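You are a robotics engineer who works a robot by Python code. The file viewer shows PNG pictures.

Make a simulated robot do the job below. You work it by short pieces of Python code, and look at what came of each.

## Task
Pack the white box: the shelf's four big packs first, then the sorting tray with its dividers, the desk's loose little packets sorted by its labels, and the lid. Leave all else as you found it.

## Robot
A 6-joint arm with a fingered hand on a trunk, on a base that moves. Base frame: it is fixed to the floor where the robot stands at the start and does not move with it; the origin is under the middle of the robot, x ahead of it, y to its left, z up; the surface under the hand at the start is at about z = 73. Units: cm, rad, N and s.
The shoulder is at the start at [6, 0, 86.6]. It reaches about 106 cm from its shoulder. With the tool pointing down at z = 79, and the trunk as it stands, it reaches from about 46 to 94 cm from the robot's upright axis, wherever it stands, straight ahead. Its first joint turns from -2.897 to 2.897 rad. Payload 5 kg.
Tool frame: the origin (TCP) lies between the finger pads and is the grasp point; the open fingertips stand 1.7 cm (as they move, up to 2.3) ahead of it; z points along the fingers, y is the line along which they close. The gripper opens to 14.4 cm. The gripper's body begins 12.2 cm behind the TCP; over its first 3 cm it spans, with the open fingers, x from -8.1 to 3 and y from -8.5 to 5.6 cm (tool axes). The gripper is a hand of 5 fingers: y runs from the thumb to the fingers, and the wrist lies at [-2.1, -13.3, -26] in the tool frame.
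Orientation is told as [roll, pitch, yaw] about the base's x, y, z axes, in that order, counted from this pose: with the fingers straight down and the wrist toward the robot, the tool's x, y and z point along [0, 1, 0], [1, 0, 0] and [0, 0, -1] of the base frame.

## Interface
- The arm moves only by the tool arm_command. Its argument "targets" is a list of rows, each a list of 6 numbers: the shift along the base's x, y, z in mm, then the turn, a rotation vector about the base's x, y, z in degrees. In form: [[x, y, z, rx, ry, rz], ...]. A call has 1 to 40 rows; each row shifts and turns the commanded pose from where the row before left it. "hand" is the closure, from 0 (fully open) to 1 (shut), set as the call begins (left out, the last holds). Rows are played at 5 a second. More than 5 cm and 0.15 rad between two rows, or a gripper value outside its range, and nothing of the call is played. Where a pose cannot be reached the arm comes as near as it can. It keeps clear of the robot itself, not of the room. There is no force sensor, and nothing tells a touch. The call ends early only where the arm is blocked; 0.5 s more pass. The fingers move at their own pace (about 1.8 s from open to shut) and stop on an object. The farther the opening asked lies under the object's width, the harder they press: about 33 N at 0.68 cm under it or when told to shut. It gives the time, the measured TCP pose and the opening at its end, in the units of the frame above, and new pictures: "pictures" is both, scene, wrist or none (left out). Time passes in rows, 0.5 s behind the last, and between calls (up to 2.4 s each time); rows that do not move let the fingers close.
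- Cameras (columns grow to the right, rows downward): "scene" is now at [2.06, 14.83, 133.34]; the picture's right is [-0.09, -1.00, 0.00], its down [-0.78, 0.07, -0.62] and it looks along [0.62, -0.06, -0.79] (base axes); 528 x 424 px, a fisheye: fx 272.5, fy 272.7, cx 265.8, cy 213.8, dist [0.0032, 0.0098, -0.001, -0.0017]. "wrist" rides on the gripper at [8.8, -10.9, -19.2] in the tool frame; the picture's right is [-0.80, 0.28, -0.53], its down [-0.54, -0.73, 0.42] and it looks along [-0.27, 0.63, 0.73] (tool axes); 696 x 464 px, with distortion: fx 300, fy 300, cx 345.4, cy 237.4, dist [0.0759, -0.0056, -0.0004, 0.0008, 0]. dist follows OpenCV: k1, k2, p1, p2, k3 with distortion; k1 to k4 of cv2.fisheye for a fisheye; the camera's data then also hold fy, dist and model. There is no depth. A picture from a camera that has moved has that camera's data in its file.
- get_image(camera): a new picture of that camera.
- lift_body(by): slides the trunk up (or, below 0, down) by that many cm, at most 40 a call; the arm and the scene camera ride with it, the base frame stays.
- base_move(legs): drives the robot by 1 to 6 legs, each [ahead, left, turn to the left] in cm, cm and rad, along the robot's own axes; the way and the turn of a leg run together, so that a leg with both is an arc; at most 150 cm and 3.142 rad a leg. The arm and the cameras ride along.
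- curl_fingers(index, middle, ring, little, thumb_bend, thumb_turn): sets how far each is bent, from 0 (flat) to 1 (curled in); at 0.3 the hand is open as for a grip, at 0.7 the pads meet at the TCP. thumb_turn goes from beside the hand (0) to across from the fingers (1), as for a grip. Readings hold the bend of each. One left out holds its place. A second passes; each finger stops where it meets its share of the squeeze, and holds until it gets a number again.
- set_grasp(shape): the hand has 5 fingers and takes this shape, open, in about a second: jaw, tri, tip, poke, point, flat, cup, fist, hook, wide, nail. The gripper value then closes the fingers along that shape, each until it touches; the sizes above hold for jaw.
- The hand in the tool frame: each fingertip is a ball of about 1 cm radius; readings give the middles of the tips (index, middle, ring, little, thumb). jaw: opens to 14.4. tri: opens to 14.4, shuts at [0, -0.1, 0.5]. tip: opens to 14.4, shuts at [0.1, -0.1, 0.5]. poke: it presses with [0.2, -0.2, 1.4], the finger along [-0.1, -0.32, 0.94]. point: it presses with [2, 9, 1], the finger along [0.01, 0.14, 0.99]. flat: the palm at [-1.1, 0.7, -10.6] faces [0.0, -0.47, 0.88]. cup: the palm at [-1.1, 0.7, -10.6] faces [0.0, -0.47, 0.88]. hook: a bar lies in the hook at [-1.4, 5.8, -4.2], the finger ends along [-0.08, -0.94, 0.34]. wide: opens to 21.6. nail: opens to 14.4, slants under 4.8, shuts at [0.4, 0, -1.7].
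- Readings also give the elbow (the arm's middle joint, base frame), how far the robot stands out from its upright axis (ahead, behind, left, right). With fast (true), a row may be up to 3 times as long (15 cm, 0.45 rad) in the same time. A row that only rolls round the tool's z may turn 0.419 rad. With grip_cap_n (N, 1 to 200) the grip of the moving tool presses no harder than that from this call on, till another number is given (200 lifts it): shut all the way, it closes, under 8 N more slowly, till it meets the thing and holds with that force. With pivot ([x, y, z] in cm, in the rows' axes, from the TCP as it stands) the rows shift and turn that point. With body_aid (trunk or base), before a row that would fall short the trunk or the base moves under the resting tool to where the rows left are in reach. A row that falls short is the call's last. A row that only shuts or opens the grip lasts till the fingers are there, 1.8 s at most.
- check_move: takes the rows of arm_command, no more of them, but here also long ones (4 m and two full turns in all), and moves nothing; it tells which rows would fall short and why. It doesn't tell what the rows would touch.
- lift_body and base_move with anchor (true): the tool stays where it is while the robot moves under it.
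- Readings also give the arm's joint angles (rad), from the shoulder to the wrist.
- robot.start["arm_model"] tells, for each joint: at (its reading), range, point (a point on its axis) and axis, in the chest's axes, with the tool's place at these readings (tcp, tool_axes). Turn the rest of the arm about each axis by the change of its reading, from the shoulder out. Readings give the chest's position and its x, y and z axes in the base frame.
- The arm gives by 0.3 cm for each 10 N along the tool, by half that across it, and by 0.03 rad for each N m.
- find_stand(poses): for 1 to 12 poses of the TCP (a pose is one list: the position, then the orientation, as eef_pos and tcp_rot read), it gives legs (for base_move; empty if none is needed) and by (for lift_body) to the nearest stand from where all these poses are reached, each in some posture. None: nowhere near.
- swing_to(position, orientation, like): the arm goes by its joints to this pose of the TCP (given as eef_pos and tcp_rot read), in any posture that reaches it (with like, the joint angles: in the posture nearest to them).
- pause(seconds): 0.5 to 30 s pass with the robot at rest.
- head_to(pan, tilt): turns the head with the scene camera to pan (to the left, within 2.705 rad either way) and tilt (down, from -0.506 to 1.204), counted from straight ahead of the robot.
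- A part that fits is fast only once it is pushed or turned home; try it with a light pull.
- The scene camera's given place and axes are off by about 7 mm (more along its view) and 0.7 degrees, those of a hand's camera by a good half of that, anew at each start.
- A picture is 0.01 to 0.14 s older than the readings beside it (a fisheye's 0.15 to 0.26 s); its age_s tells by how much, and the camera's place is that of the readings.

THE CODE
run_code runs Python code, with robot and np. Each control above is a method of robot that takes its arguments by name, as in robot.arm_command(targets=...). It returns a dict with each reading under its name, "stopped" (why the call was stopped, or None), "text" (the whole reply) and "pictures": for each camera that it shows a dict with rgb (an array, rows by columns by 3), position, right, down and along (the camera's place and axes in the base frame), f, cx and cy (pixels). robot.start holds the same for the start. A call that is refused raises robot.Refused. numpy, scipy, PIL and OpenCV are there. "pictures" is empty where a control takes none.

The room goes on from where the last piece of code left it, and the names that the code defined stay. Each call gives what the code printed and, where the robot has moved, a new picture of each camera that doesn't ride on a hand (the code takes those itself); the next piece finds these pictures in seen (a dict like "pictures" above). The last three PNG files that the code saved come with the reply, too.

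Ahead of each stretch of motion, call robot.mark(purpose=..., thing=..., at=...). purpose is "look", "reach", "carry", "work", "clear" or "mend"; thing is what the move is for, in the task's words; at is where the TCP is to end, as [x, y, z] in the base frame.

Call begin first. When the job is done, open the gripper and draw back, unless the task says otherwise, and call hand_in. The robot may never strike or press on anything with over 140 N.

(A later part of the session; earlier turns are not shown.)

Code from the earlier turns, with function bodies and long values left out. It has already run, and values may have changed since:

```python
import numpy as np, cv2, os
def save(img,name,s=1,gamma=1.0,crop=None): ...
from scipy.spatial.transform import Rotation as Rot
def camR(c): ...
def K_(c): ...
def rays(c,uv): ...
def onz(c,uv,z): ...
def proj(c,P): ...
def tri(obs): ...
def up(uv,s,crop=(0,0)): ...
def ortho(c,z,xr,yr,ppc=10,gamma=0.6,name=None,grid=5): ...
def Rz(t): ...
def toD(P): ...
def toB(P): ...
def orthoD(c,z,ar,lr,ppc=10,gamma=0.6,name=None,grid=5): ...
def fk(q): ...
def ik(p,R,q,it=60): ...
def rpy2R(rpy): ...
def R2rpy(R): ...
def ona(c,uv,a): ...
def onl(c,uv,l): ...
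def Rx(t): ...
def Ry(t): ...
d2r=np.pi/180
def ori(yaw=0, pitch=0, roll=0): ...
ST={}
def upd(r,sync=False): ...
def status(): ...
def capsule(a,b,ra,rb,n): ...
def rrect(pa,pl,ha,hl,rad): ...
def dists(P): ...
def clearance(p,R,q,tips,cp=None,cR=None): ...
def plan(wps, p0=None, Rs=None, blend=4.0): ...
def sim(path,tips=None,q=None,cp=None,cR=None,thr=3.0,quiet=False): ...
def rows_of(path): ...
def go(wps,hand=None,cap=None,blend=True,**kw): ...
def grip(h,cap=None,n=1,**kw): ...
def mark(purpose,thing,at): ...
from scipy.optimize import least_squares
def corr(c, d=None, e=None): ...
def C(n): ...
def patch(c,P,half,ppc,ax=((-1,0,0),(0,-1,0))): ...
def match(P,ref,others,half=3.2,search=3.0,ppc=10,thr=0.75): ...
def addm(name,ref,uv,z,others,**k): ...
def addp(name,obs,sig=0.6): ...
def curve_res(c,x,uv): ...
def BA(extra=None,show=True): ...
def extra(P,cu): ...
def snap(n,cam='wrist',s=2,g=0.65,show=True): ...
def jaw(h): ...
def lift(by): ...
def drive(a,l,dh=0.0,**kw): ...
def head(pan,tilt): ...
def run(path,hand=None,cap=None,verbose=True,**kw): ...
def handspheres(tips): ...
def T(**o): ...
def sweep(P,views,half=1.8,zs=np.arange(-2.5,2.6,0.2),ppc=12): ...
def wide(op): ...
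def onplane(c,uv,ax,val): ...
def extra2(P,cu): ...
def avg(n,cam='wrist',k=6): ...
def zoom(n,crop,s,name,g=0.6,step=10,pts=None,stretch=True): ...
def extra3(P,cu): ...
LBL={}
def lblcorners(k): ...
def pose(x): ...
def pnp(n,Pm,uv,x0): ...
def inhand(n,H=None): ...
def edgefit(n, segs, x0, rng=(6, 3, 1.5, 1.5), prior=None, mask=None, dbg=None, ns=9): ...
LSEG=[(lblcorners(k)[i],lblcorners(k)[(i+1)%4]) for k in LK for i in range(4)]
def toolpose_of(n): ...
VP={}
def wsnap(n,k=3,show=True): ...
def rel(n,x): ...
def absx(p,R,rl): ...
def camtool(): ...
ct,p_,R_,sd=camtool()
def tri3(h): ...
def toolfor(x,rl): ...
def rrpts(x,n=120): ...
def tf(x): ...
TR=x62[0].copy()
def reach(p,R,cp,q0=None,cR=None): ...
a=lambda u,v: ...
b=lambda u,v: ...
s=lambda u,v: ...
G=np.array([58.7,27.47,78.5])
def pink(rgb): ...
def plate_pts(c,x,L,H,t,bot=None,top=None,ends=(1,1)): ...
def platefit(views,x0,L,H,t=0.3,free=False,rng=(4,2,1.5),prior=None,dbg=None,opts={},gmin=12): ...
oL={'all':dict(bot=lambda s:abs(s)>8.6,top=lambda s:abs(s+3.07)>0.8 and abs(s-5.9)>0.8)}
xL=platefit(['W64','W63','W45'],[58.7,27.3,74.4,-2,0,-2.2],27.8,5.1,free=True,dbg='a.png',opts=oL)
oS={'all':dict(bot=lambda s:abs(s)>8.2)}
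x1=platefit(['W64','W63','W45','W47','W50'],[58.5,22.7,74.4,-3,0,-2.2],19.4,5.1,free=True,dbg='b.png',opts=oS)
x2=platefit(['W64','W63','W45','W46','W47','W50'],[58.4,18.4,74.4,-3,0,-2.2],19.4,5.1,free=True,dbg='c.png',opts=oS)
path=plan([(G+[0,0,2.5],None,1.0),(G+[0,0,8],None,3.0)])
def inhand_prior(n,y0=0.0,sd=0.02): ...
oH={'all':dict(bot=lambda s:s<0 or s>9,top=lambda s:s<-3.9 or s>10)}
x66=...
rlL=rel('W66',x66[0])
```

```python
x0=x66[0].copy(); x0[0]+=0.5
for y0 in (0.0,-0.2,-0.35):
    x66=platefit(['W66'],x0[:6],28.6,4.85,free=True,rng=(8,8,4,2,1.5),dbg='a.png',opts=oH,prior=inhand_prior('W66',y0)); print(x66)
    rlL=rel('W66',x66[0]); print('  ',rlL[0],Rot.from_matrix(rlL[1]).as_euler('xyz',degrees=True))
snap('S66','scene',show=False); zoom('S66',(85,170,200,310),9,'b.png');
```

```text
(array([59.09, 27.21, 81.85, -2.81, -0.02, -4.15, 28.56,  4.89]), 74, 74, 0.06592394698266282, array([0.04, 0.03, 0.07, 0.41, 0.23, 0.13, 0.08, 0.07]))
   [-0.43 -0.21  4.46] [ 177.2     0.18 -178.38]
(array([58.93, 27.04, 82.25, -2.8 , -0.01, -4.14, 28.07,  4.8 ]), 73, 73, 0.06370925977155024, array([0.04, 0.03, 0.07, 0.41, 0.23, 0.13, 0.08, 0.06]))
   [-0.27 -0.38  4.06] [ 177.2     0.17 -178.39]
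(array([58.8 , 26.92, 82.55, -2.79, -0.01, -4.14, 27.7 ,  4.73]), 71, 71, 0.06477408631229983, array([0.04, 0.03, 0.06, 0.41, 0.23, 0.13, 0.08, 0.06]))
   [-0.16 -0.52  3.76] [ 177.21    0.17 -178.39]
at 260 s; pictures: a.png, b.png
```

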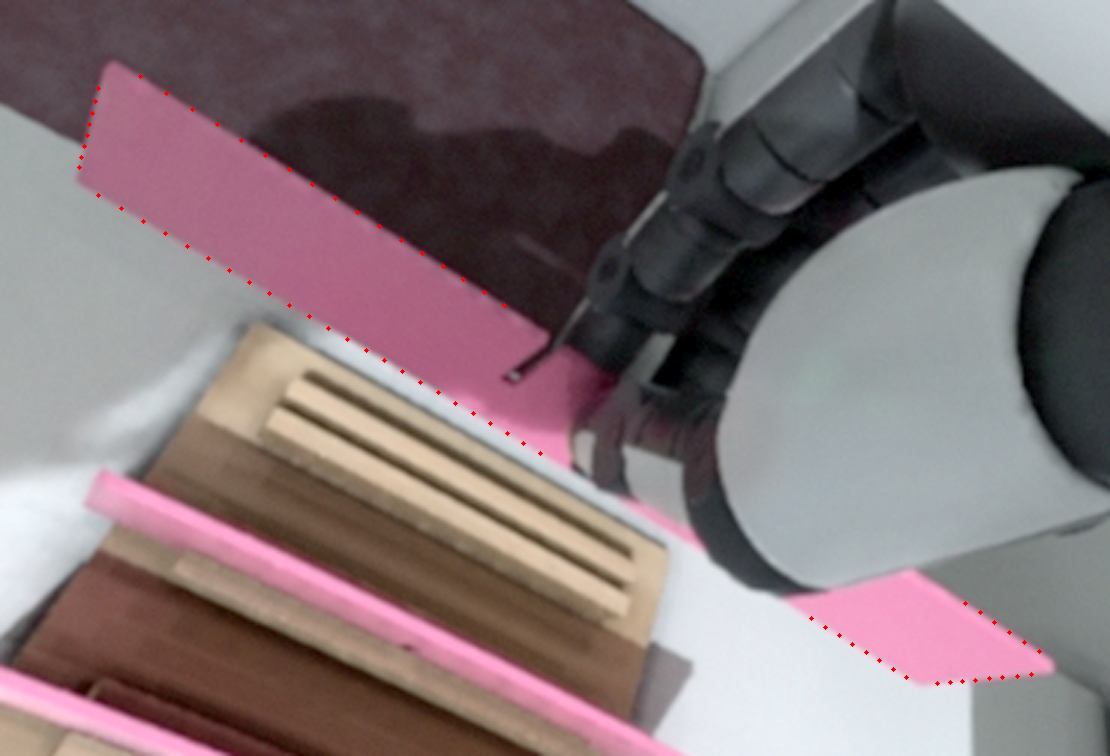

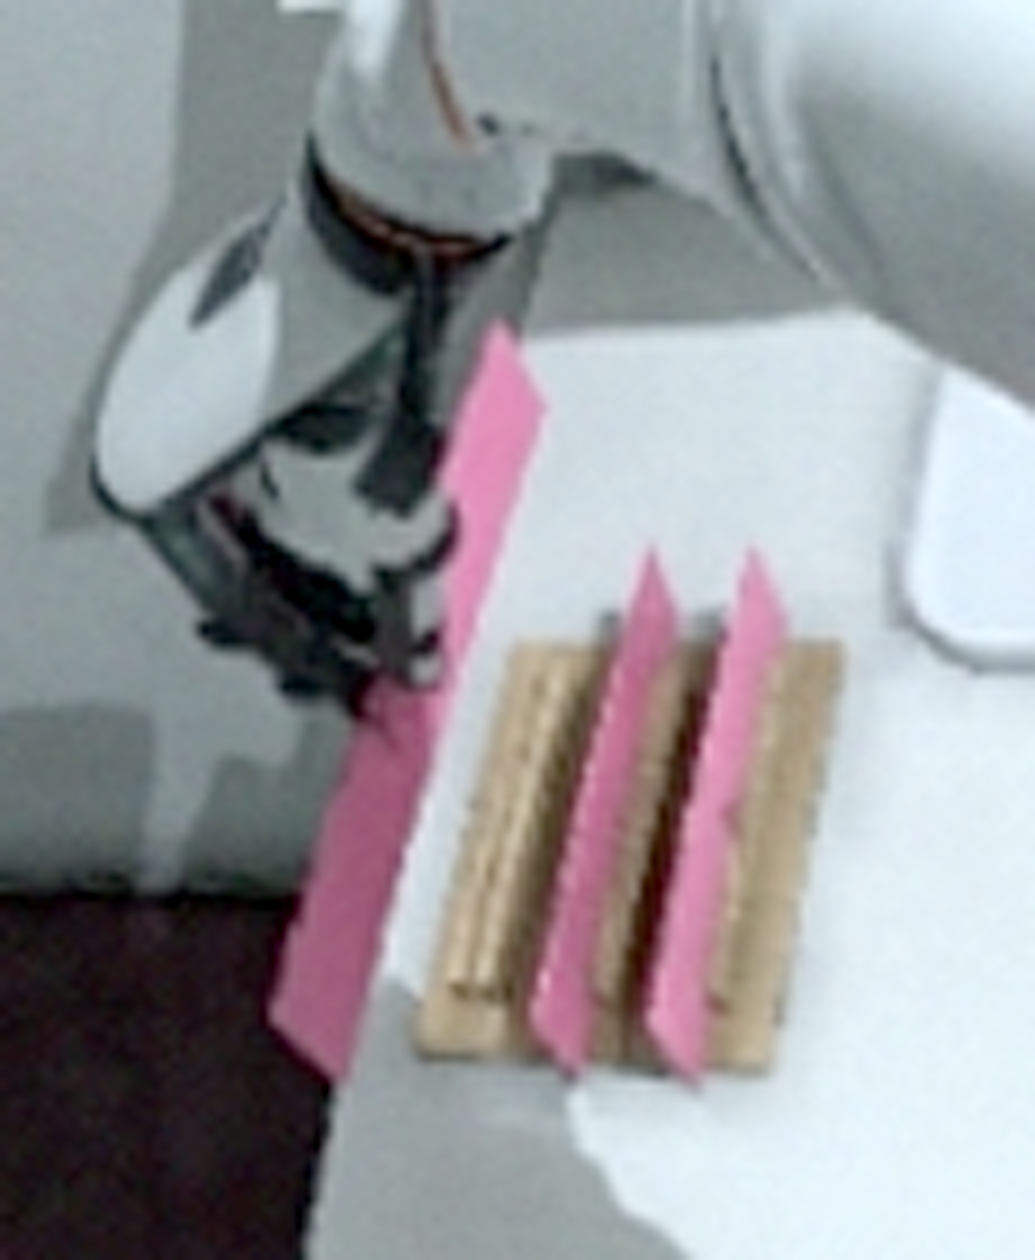

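```python
LL,HH=27.97,4.78
x66=platefit(['W66'],x66[0][:6],LL,HH,rng=(8,4,2,1.5),opts=oH); print(x66)
rlL=rel('W66',x66[0]); print('  ',rlL[0],Rot.from_matrix(rlL[1]).as_euler('xyz',degrees=True))
def intray(x,y,z,yaw,tr=None):
    p,R=pose(TR if tr is None else tr); return np.r_[p+R@np.array([x,y,z]),Rot.from_matrix(R@Rz(yaw*d2r)).as_rotvec()/d2r]
TR[3:5]=0
ph,Rh=toolfor(intray(0,0,6.8,-90),rlL); print(ph,Rh)
def objclear(path,rl,L,H):
    M=np.array([[u*L,0,v*H] for u in np.linspace(-.5,.5,11) for v in (0,1)]); w={}
    for i,(p,R) in enumerate(path):
        P=p+(rl[0]+M@rl[1].T)@R.T
        for k,d in dists(P).items():
            if d.min()<4 and d.min()<w.get(k,(99,))[0]: w[k]=(round(float(d.min()),1),i)
    print('   object close:',w)
for mid,yw in [((62,-15,98),45),((64,-20,99),40)]:
    path=plan([(mid,ori(yw),4.5),((68,-38,98.5),ori(10),4.5),(ph,Rh,3.0)])
    sim(path,tips=tri3(1)); objclear(path,rlL,LL,HH)
```

```text
(array([58.89, 27.01, 82.33, -2.79, -0.01, -4.14, 27.97,  4.78]), 73, 73, 0.06579050766346697, array([0.02, 0.02, 0.04, 0.14, 0.23, 0.13, 0.  , 0.  ]))
   [-0.24 -0.42  3.98] [ 177.22    0.17 -178.39]
[ 81.68 -39.79  96.95] [[-0.02  1.    0.05]
 [ 1.    0.02  0.  ]
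 [ 0.    0.05 -1.  ]]
rows 22 ikerr 0.00 qend [-0.03  0.4   1.52  0.17  0.67 -0.68] margin [1.86 1.39 0.55 2.35 1.97 1.53] maxdq 0.12 min|q6| 0.67
   close: []
   object close: {'ledge': (3.4, 9), 'box': (1.8, 21)}
rows 22 ikerr 0.00 qend [-0.03  0.4   1.52  0.17  0.67 -0.68] margin [1.86 1.39 0.59 2.36 1.96 1.53] maxdq 0.11 min|q6| 0.67
   close: [((2.5, 10), ('sheet1', 'f3')), ((2.6, 10), ('sheet1', 'palm')), ((2.8, 11), ('ledge', 'f3'))]
   object close: {'ledge': (3.1, 9), 'box': (1.8, 21)}
at 260 s; pictures: none, as the robot has not moved
```

```python
path=plan([((60,-15,98),ori(45),4.5),((68,-38,98.5),ori(10),4.5),(ph,Rh,3.0)])
sim(path,tips=tri3(1)); objclear(path,rlL,LL,HH)
mark('carry','long divider',toolfor(intray(0,0,0,-90),rlL)[0])
run(path)
wsnap('W67')
xd=platefit(['W67'],absx(ST['p'],ST['R'],rlL),LL,HH,rng=(5,3,2,1.5),opts=oH); print(xd)
xt=edgefit('W67',LSEG,TR,rng=(5,3,1.5,1.5),dbg='dbg.png'); print(xt)
def relto(xt,xd):
    p,R=pose(xt); po,Ro=pose(xd); return R.T@(po-p),R.T@Ro
def report(xt,xd,L):
    p,R=relto(xt,xd); print('in tray: centre',p,'ends',p-R[:,0]*L/2,p+R[:,0]*L/2,'up',R[:,2])
report(xt[0],xd[0],LL)
```

```text
rows 22 ikerr 0.00 qend [-0.03  0.4   1.52  0.17  0.67 -0.68] margin [1.86 1.39 0.5  2.35 1.97 1.53] maxdq 0.12 min|q6| 0.67
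   close: []
   object close: {'box': (1.8, 21)}
t 265.3 stopped None | cmd [ 81.68 -39.79  96.95] meas-cmd [-0.02 -0.13 -0.02] fk-cmd [-0.05 -0.13 -0.03] rot err deg [ 0.25  0.16 -0.26]
  open 0.02 tri bend [0.7, 0.7, 1.0, 1.0, 0.71, 1.0] tips [[1.21, 0.78, 0.45], [-0.97, 0.75, 0.49], [-3.44, -0.61, -9.25], [-5.24, -0.8, -10.05], [0.07, -0.94, 0.42]]
  q [-0.026, 0.394, 0.0, 1.524, 0.169, 0.67, -0.679] chest [  6.27 -25.9  101.42] head -0.003
numpy/_core/fromnumeric.py:3860: RuntimeWarning: Mean of empty slice.
  return _methods._mean(a, axis=axis, dtype=dtype,
numpy/_core/_methods.py:144: RuntimeWarning: invalid value encountered in scalar divide
  ret = ret.dtype.type(ret / rcount)
(array([ 75.74, -56.01, 104.16,  17.99, -14.13, -88.34,  27.97,   4.78]), 0, 0, nan, None)
(array([ 81.32, -39.89,  86.06,  -0.16,   0.43,  -0.3 ]), 131, 138, 0.14421584854494612)
in tray: centre [ -5.63 -16.2   18.01] ends [-5.96 -2.23 18.61] [ -5.3  -30.17  17.41] up [-0.36 -0.05  0.93]
at 265 s; pictures: scene, W67.png, dbg.png
```

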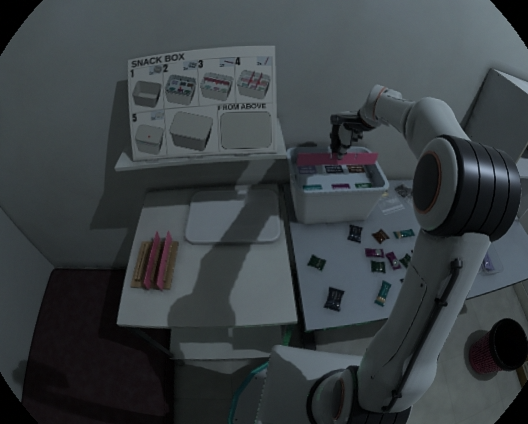

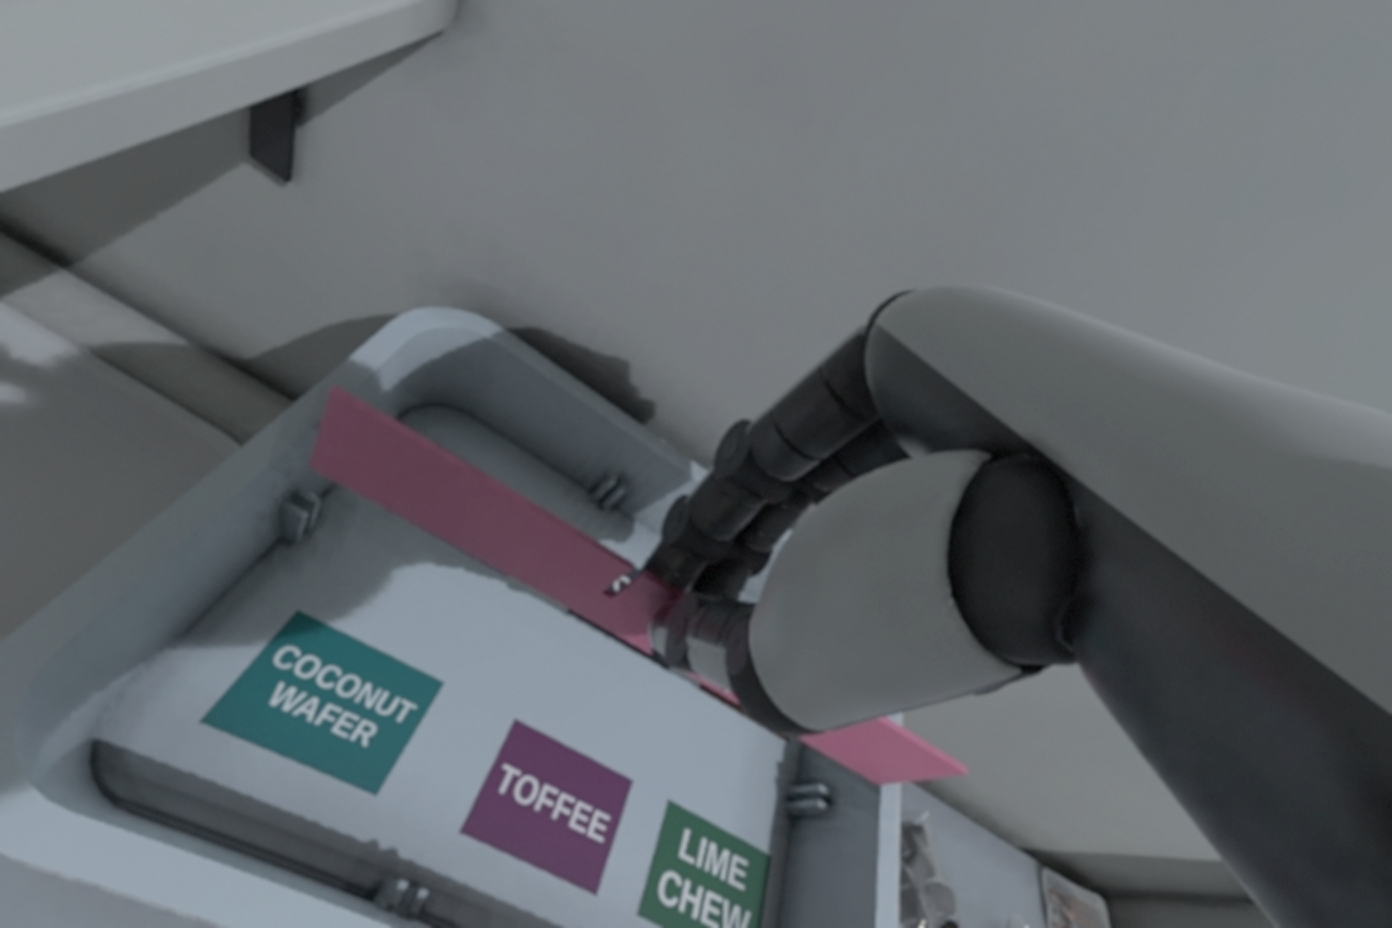

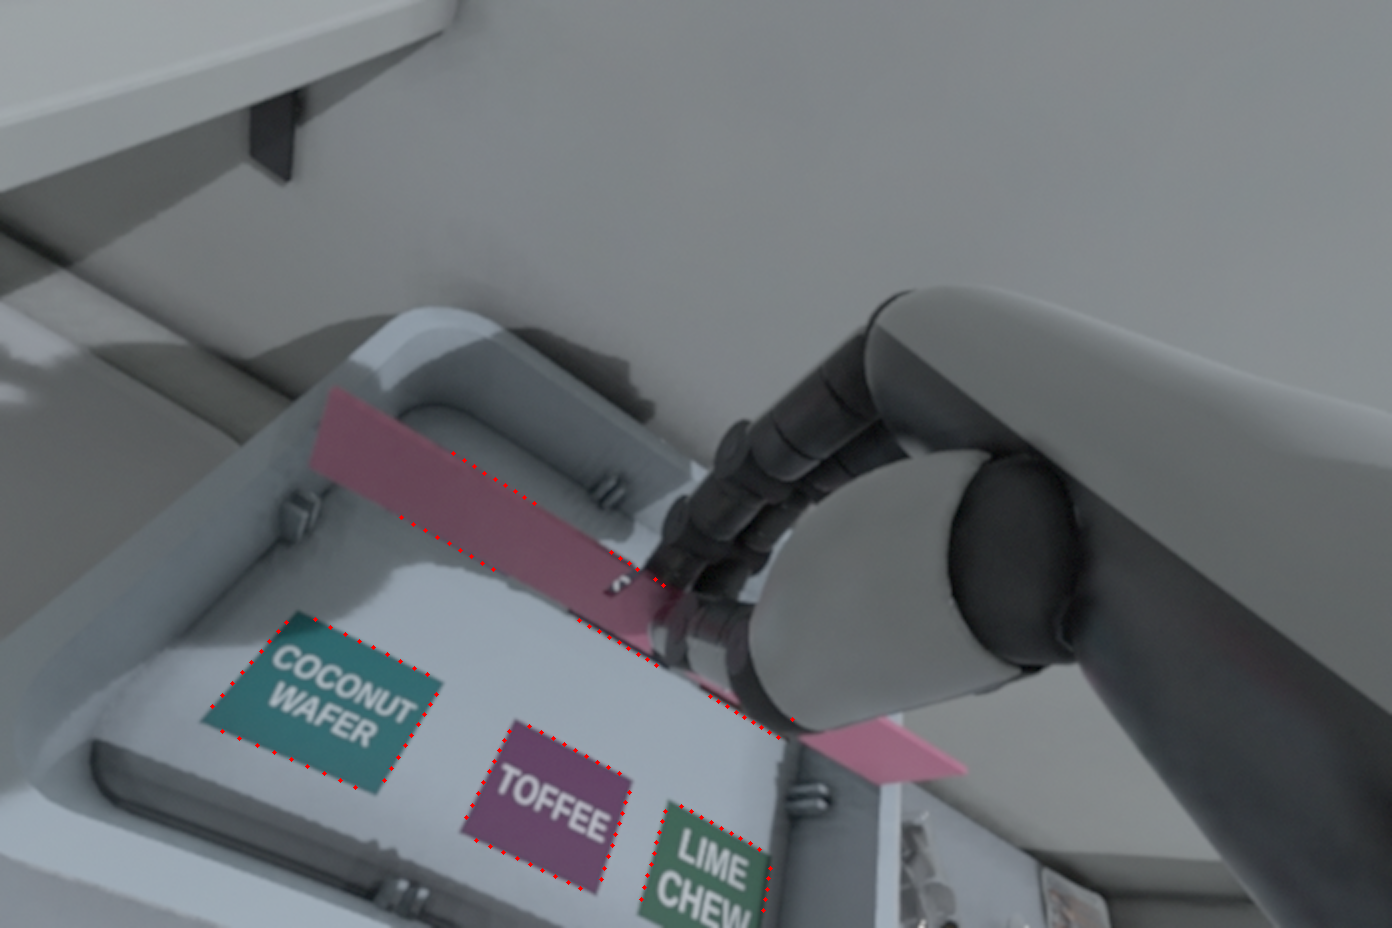

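```python
print(len(LSEG), LBL)
def cornerinit(n,uv,x0,L,H):
    Pm=np.array([[-L/2,0,H],[-L/2,0,0],[L/2,0,H],[L/2,0,0]]); c=C(n)
    def f(x):
        p,R=pose(x); return (proj(c,p+Pm@R.T)-uv).ravel()
    return least_squares(f,x0).x
x0=cornerinit('W67',up([(337,388),(309,467),(968,770),(878,785)],2),absx(ST['p'],ST['R'],rlL),LL,HH)
xd=platefit(['W67'],x0,LL,HH,rng=(3,2,1.5),opts=oH,dbg='a.png',gmin=8); print(xd)
FSEG=[s for s in LSEG if s[0][0]<0]
xt=edgefit('W67',FSEG,TR,rng=(5,3,1.5,1.5),prior=lambda x:np.array([x[3]/0.15,x[4]/0.15])); print(xt)
report(xt[0],xd[0],LL)
def ribpts(xt):
    P=[[s*0.25,e*y,z] for e in(1,-1) for s in(1,-1) for y,z in((13.75,0),(13.75,2.1),(14.6,2.1))]
    p,R=pose(xt); return p+np.array(P)@R.T
u=proj(C('W67'),ribpts(xt[0]))
zoom('W67',(125,215,185,285),14,'b.png',pts=u); zoom('W67',(380,360,450,420),14,'c.png',pts=u);
```

```text
24 {'milk': array([ 5.2 ,  8.67, -0.  ]), 'cocoa': array([ 5.14, -1.47, -0.  ]), 'ginger': array([  5.13, -10.12,   0.  ]), 'coconut': array([-5.08,  8.68, -0.  ]), 'toffee': array([-5.08, -1.45, -0.  ]), 'lime': array([ -5.07, -10.13,  -0.  ])}
(array([ 81.35, -39.97,  92.69,  -0.04,   1.45, -88.63,  27.97,   4.78]), 69, 73, 0.14333512301726303, array([0.02, 0.02, 0.04, 0.3 , 0.14, 0.15, 0.  , 0.  ]))
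(array([ 81.32, -39.89,  86.11,   0.04,  -0.02,  -0.32]), 95, 95, 0.0928500800075207)
in tray: centre [ 0.04 -0.07  6.57] ends [-0.37 13.9   6.79] [  0.45 -14.05   6.36] up [ 0.02 -0.01  1.  ]
at 265 s; pictures: a.png, b.png, c.png
```

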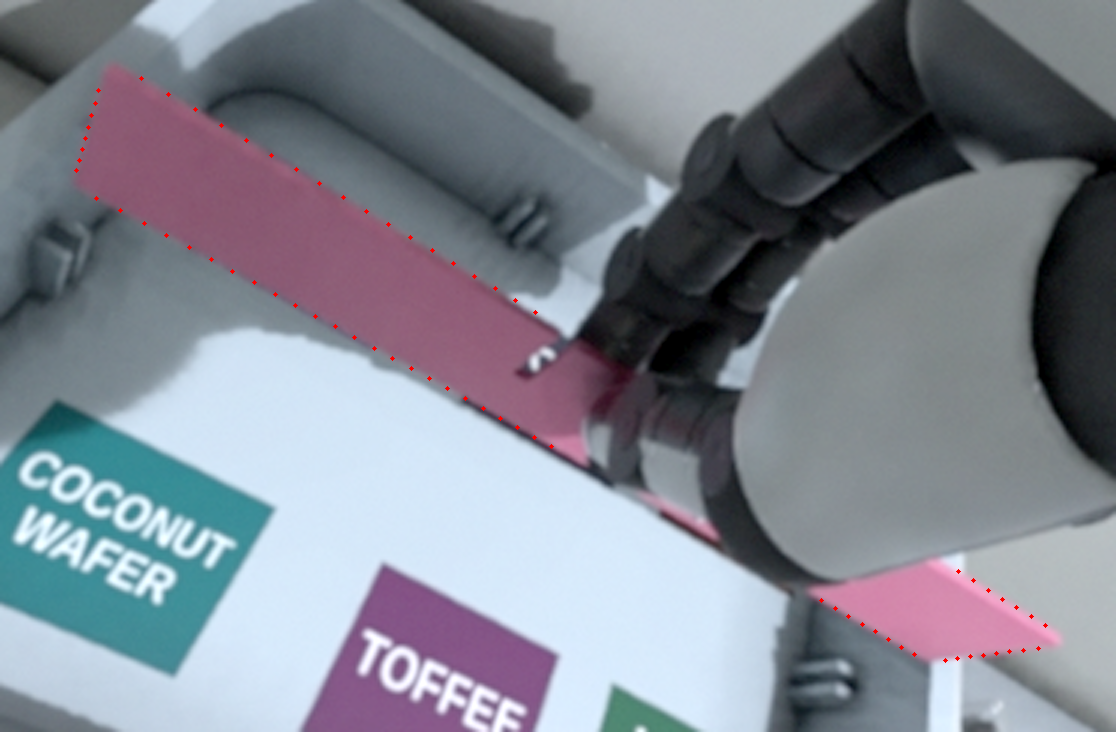

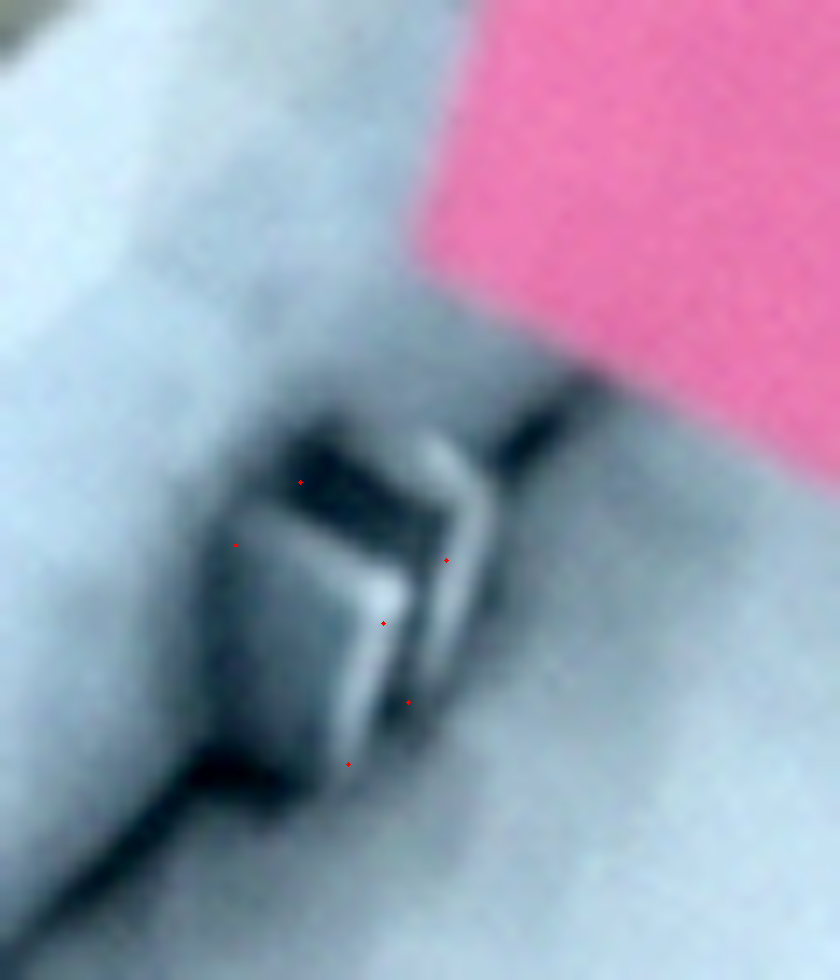

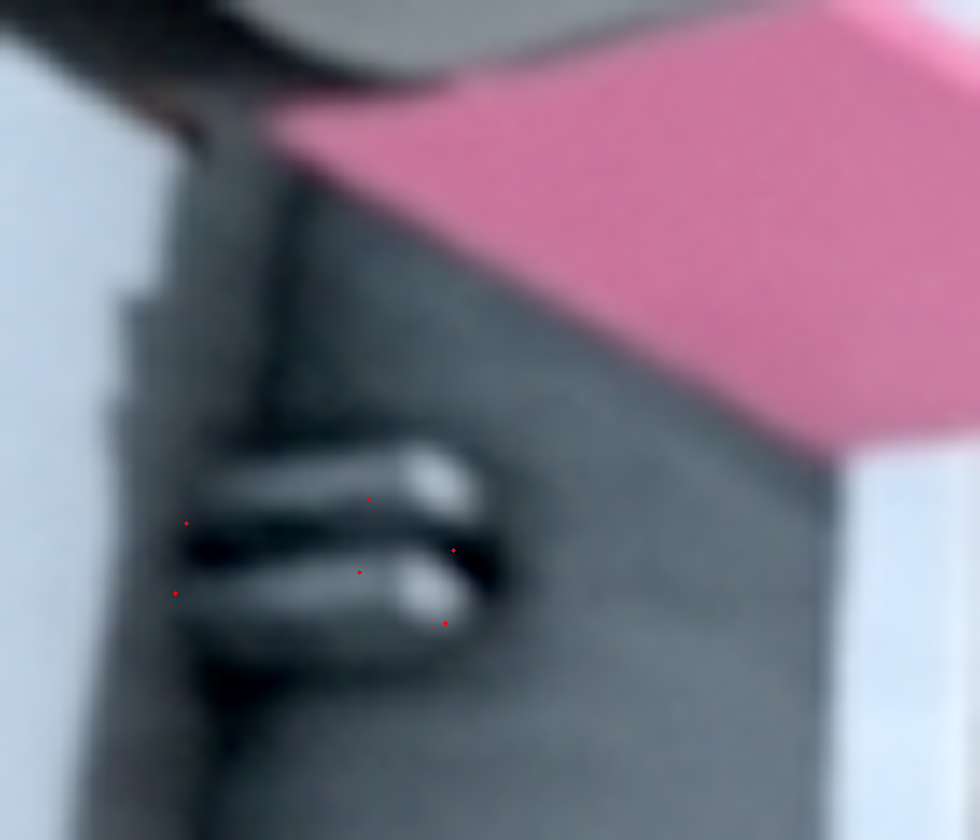

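```python
def corr(n,xt,xd,tgt):
    # commanded pose that moves the held plate from xd to tgt (both as seen in view n)
    p,R=VP[n]; p2,R2=toolfor(tgt,rel(n,xd)); dR=R2@R.T
    return ST['pc']+(p2-p),dR@ST['Rc']
def look(n,rl,L,opts,segs,xt0,rng=(6,4,2,1.5),dbg='a.png'):
    wsnap(n,show=False)
    xd=platefit([n],absx(ST['p'],ST['R'],rl),L,HH,rng=rng,opts=opts,dbg=dbg,gmin=8)
    xt=edgefit(n,segs,xt0,rng=(4,3,1.5,1.5),prior=lambda x:np.array([x[3]/0.15,x[4]/0.15])); print(xd[:4]); print(xt); report(xt[0],xd[0],L)
    return xt[0],xd[0]
rlL=rel('W67',xd[0])
pc,Rc=corr('W67',xt[0],xd[0],intray(0,0,3.3,-90,xt[0]))
path=plan([(pc,Rc,1.0)]); sim(path,tips=tri3(1))
run(path)
xt68,xd68=look('W68',rlL,LL,oH,FSEG,xt[0])
zoom('W68',(110,190,190,270),12,'b.png'); zoom('W68',(380,350,470,420),12,'c.png');
```

```text
rows 6 ikerr 0.00 qend [-0.04  0.4   1.6   0.2   0.53 -0.63] margin [2.82 1.66 0.96 2.66 2.19 2.32] maxdq 0.03 min|q6| 0.53
   close: []
t 267.0 stopped None | cmd [ 81.58 -39.66  93.68] meas-cmd [-0.1  -0.06 -0.04] fk-cmd [-0.04 -0.24  0.05] rot err deg [-0.08  0.2  -0.08]
  open 0.02 tri bend [0.7, 0.7, 1.0, 1.0, 0.7, 1.0] tips [[1.27, 0.71, 0.52], [-0.85, 0.96, 0.45], [-3.44, -0.61, -9.25], [-5.24, -0.8, -10.05], [0.07, -0.94, 0.42]]
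  q [-0.04, 0.401, 0.0, 1.6, 0.19, 0.538, -0.625] chest [  6.26 -25.9  101.43] head -0.003
Traceback (most recent call last):
  File "code100", line 15, in <module>
    xt68,xd68=look('W68',rlL,LL,oH,FSEG,xt[0])
              ~~~~^^^^^^^^^^^^^^^^^^^^^^^^^^^^
  File "code100", line 8, in look
    xd=platefit([n],absx(ST['p'],ST['R'],rl),L,HH,rng=rng,opts=opts,dbg=dbg,gmin=8)
  File "code93", line 22, in platefit
    c=C(n); im=pink(c['rgb']); h,w=im.shape; M,D,N=plate_pts(c,x,x[6],x[7],t,**opts.get(n,opts.get('all',{})))
  File "code10", line 12, in C
    def C(n): return corr(V[n],e=VD.get(n))
                     ~~~~^^^^^^^^^^^^^^^^^^
TypeError: corr() got an unexpected keyword argument 'e'
at 267 s; pictures: scene
```

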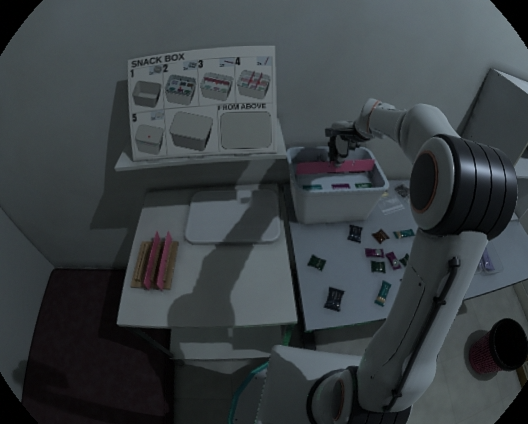

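```python
import linecache
fixpose=corr
src={k:''.join(v[2]) for k,v in linecache.cache.items() if k.startswith('code') and len(v)==4}
s_=src['code10']; exec(s_[s_.index('def corr'):s_.index('def C(n)')])
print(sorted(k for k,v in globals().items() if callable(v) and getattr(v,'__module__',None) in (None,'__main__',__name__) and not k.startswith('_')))
xt68,xd68=look('W68',rlL,LL,oH,FSEG,xt[0])
zoom('W68',(110,190,190,270),12,'b.png'); zoom('W68',(380,350,470,420),12,'c.png');
```

```text
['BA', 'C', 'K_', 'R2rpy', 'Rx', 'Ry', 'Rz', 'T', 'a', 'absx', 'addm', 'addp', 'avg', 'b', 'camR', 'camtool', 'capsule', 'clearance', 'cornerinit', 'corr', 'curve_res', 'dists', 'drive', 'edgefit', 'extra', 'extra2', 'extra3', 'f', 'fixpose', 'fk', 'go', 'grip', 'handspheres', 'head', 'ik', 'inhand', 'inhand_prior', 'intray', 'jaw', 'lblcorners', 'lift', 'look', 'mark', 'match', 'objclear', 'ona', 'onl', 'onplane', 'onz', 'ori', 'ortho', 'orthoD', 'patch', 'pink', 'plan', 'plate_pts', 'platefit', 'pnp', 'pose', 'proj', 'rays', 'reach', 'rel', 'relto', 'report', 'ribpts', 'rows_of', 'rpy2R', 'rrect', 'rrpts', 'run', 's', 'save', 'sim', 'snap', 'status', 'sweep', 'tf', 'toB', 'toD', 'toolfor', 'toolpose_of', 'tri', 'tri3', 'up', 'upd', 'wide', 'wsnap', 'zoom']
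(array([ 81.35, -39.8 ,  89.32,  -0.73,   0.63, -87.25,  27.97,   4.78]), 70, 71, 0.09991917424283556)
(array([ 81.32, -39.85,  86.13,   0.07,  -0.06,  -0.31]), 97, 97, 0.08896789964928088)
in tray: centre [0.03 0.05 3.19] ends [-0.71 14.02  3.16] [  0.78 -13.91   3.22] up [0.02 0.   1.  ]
at 267 s; pictures: a.png, b.png, c.png
```

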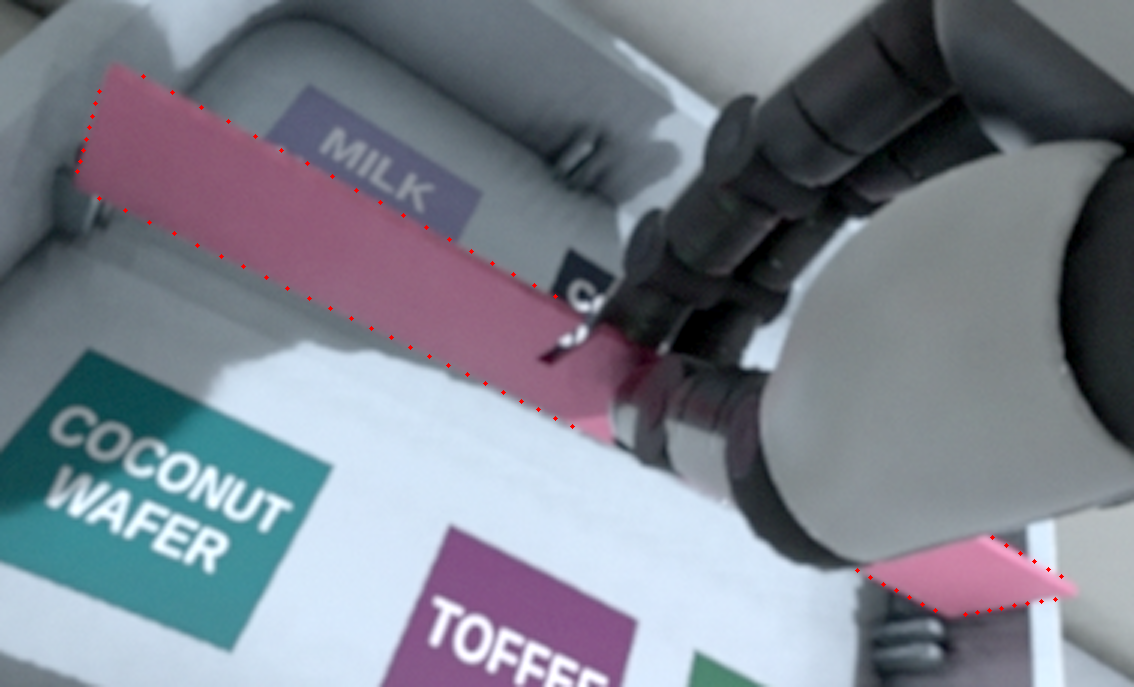

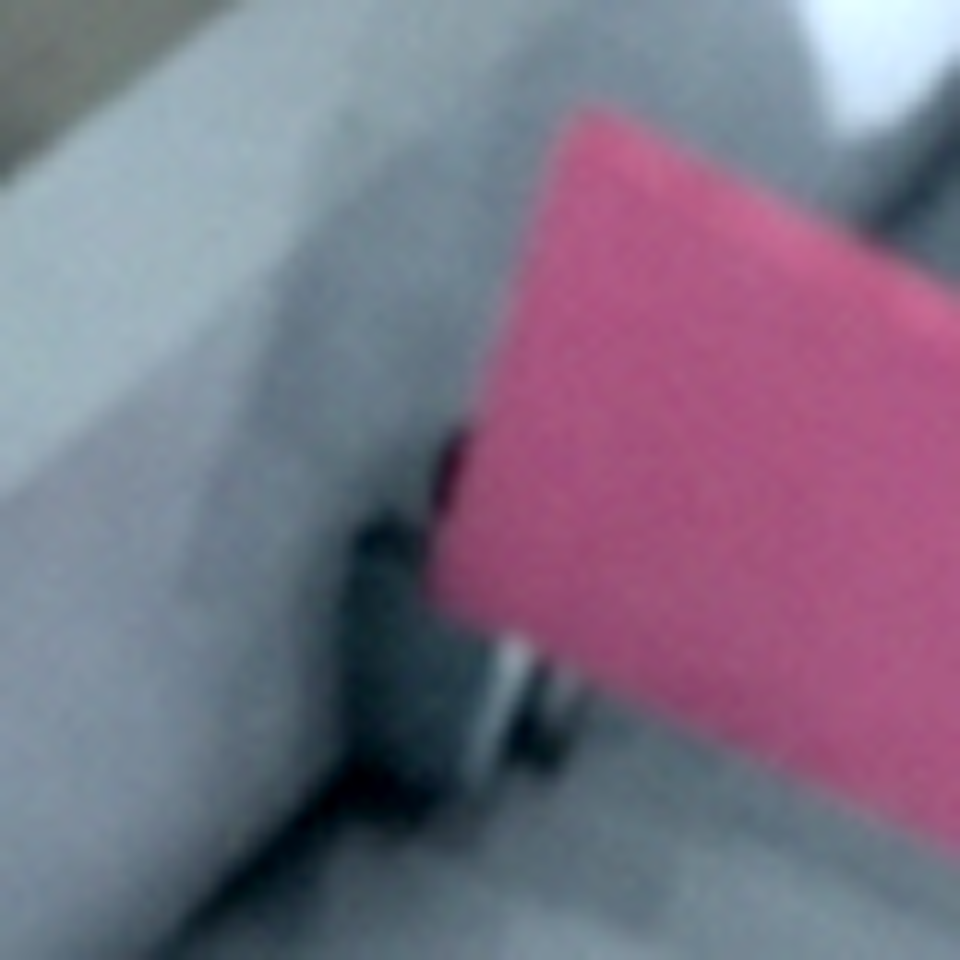

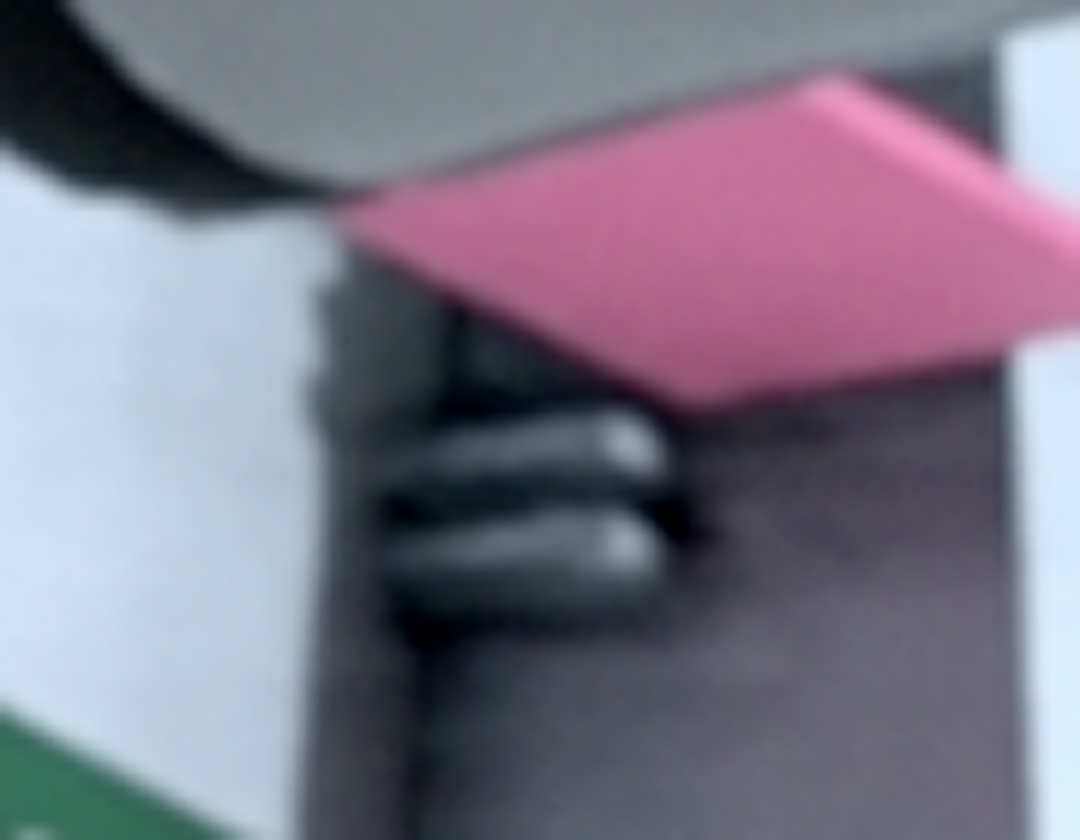

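```python
for n,x in [('W66',x66[0]),('W67',xd[0]),('W68',xd68)]:
    r_=rel(n,x); print(n,r_[0],Rot.from_matrix(r_[1]).as_euler('xyz',degrees=True), 'tool yaw',np.degrees(np.arctan2(VP[n][1][1,1],VP[n][1][0,1])))
rlL=rel('W68',xd68)
xt69,xd69=look('W69',rlL,LL,oH,FSEG,xt68)
r_=rel('W69',xd69); print(r_[0],Rot.from_matrix(r_[1]).as_euler('xyz',degrees=True))
r=robot.get_image(camera='wrist'); print({k:v for k,v in r.items() if k not in('pictures',)})
```

```text
W66 [-0.24 -0.42  3.98] [ 177.22    0.17 -178.39] tool yaw 87.47724825721824
W67 [-0.07 -0.51  4.22] [176.42  -0.59 179.7 ] tool yaw 1.0179169719770258
W68 [-0.01 -0.4   4.31] [175.63  -1.01 176.84] tool yaw -0.41447751585002657
(array([ 81.35, -39.8 ,  89.31,  -0.69,   0.64, -87.24,  27.97,   4.78]), 70, 71, 0.0865630721898243)
(array([ 81.32, -39.85,  86.13,   0.07,  -0.06,  -0.31]), 97, 97, 0.09190829910324815)
in tray: centre [0.04 0.05 3.19] ends [-0.71 14.02  3.17] [  0.79 -13.91   3.21] up [0.02 0.   1.  ]
[-0.01 -0.39  4.31] [175.64  -1.05 176.83]
{'stopped': None, 'text': 'taken', 'taken': ''}
at 267 s; pictures: a.png
```

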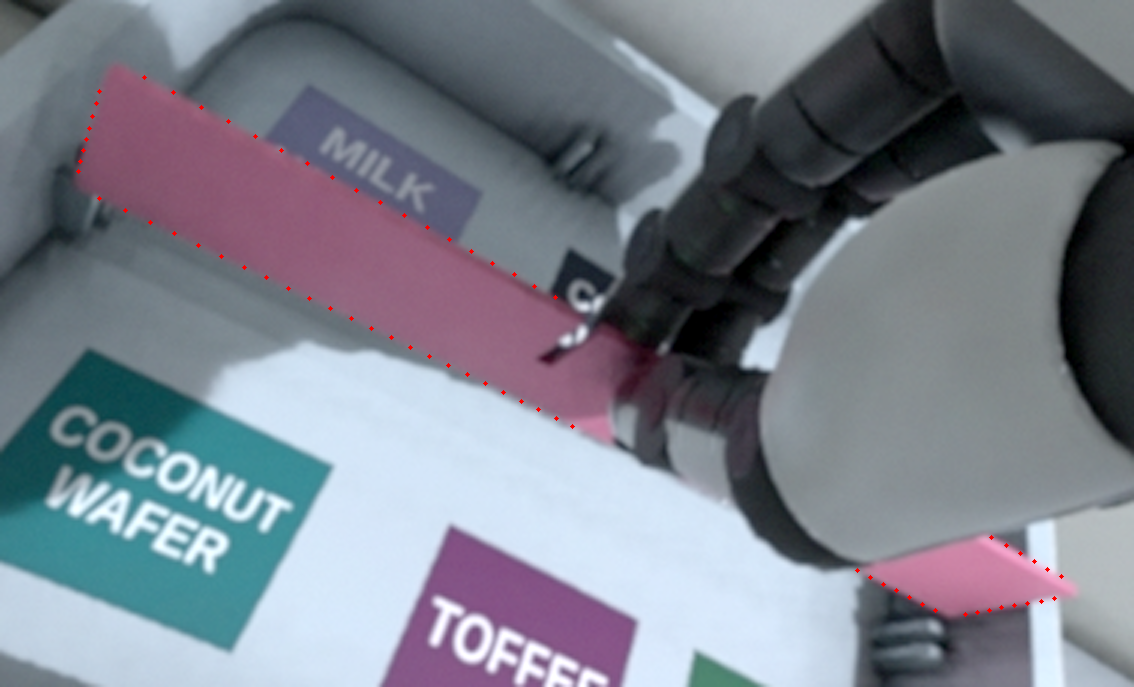

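```python
rlL=rel('W69',xd69)
pc,Rc=fixpose('W69',xt69,xd69,intray(0,0,3.05,-90,xt69))
run([(pc,Rc)])
xt70,xd70=look('W70',rlL,LL,oH,FSEG,xt69)
r_=rel('W70',xd70); print(r_[0],Rot.from_matrix(r_[1]).as_euler('xyz',degrees=True))
zoom('W70',(110,190,190,270),12,'b.png'); zoom('W70',(380,350,470,420),12,'c.png');
```

```text
t 267.6 stopped None | cmd [ 81.48 -39.72  93.54] meas-cmd [-0.05 -0.18  0.06] fk-cmd [-0.04 -0.16 -0.17] rot err deg [ 0.29 -0.16  0.01]
  open 0.02 tri bend [0.7, 0.7, 1.0, 1.0, 0.7, 1.0] tips [[1.17, 0.81, 0.49], [-0.88, 0.87, 0.47], [-3.44, -0.61, -9.25], [-5.24, -0.8, -10.05], [0.07, -0.94, 0.42]]
  q [-0.047, 0.386, 0.0, 1.639, 0.173, 0.475, -0.527] chest [  6.26 -25.89 101.42] head -0.003
(array([ 81.31, -39.79,  89.27,   0.56,  -0.2 , -91.66,  27.97,   4.78]), 71, 73, 0.10975478245072211)
(array([ 81.24, -39.85,  86.22,   0.09,  -0.06,  -0.31]), 99, 99, 0.09707341318923603)
in tray: centre [0.07 0.07 3.05] ends [ 0.4  14.05  3.09] [ -0.26 -13.91   3.02] up [-0.01 -0.    1.  ]
[ 0.13 -0.48  4.3 ] [175.68  -0.73 178.23]
at 268 s; pictures: scene, a.png, b.png, c.png
```

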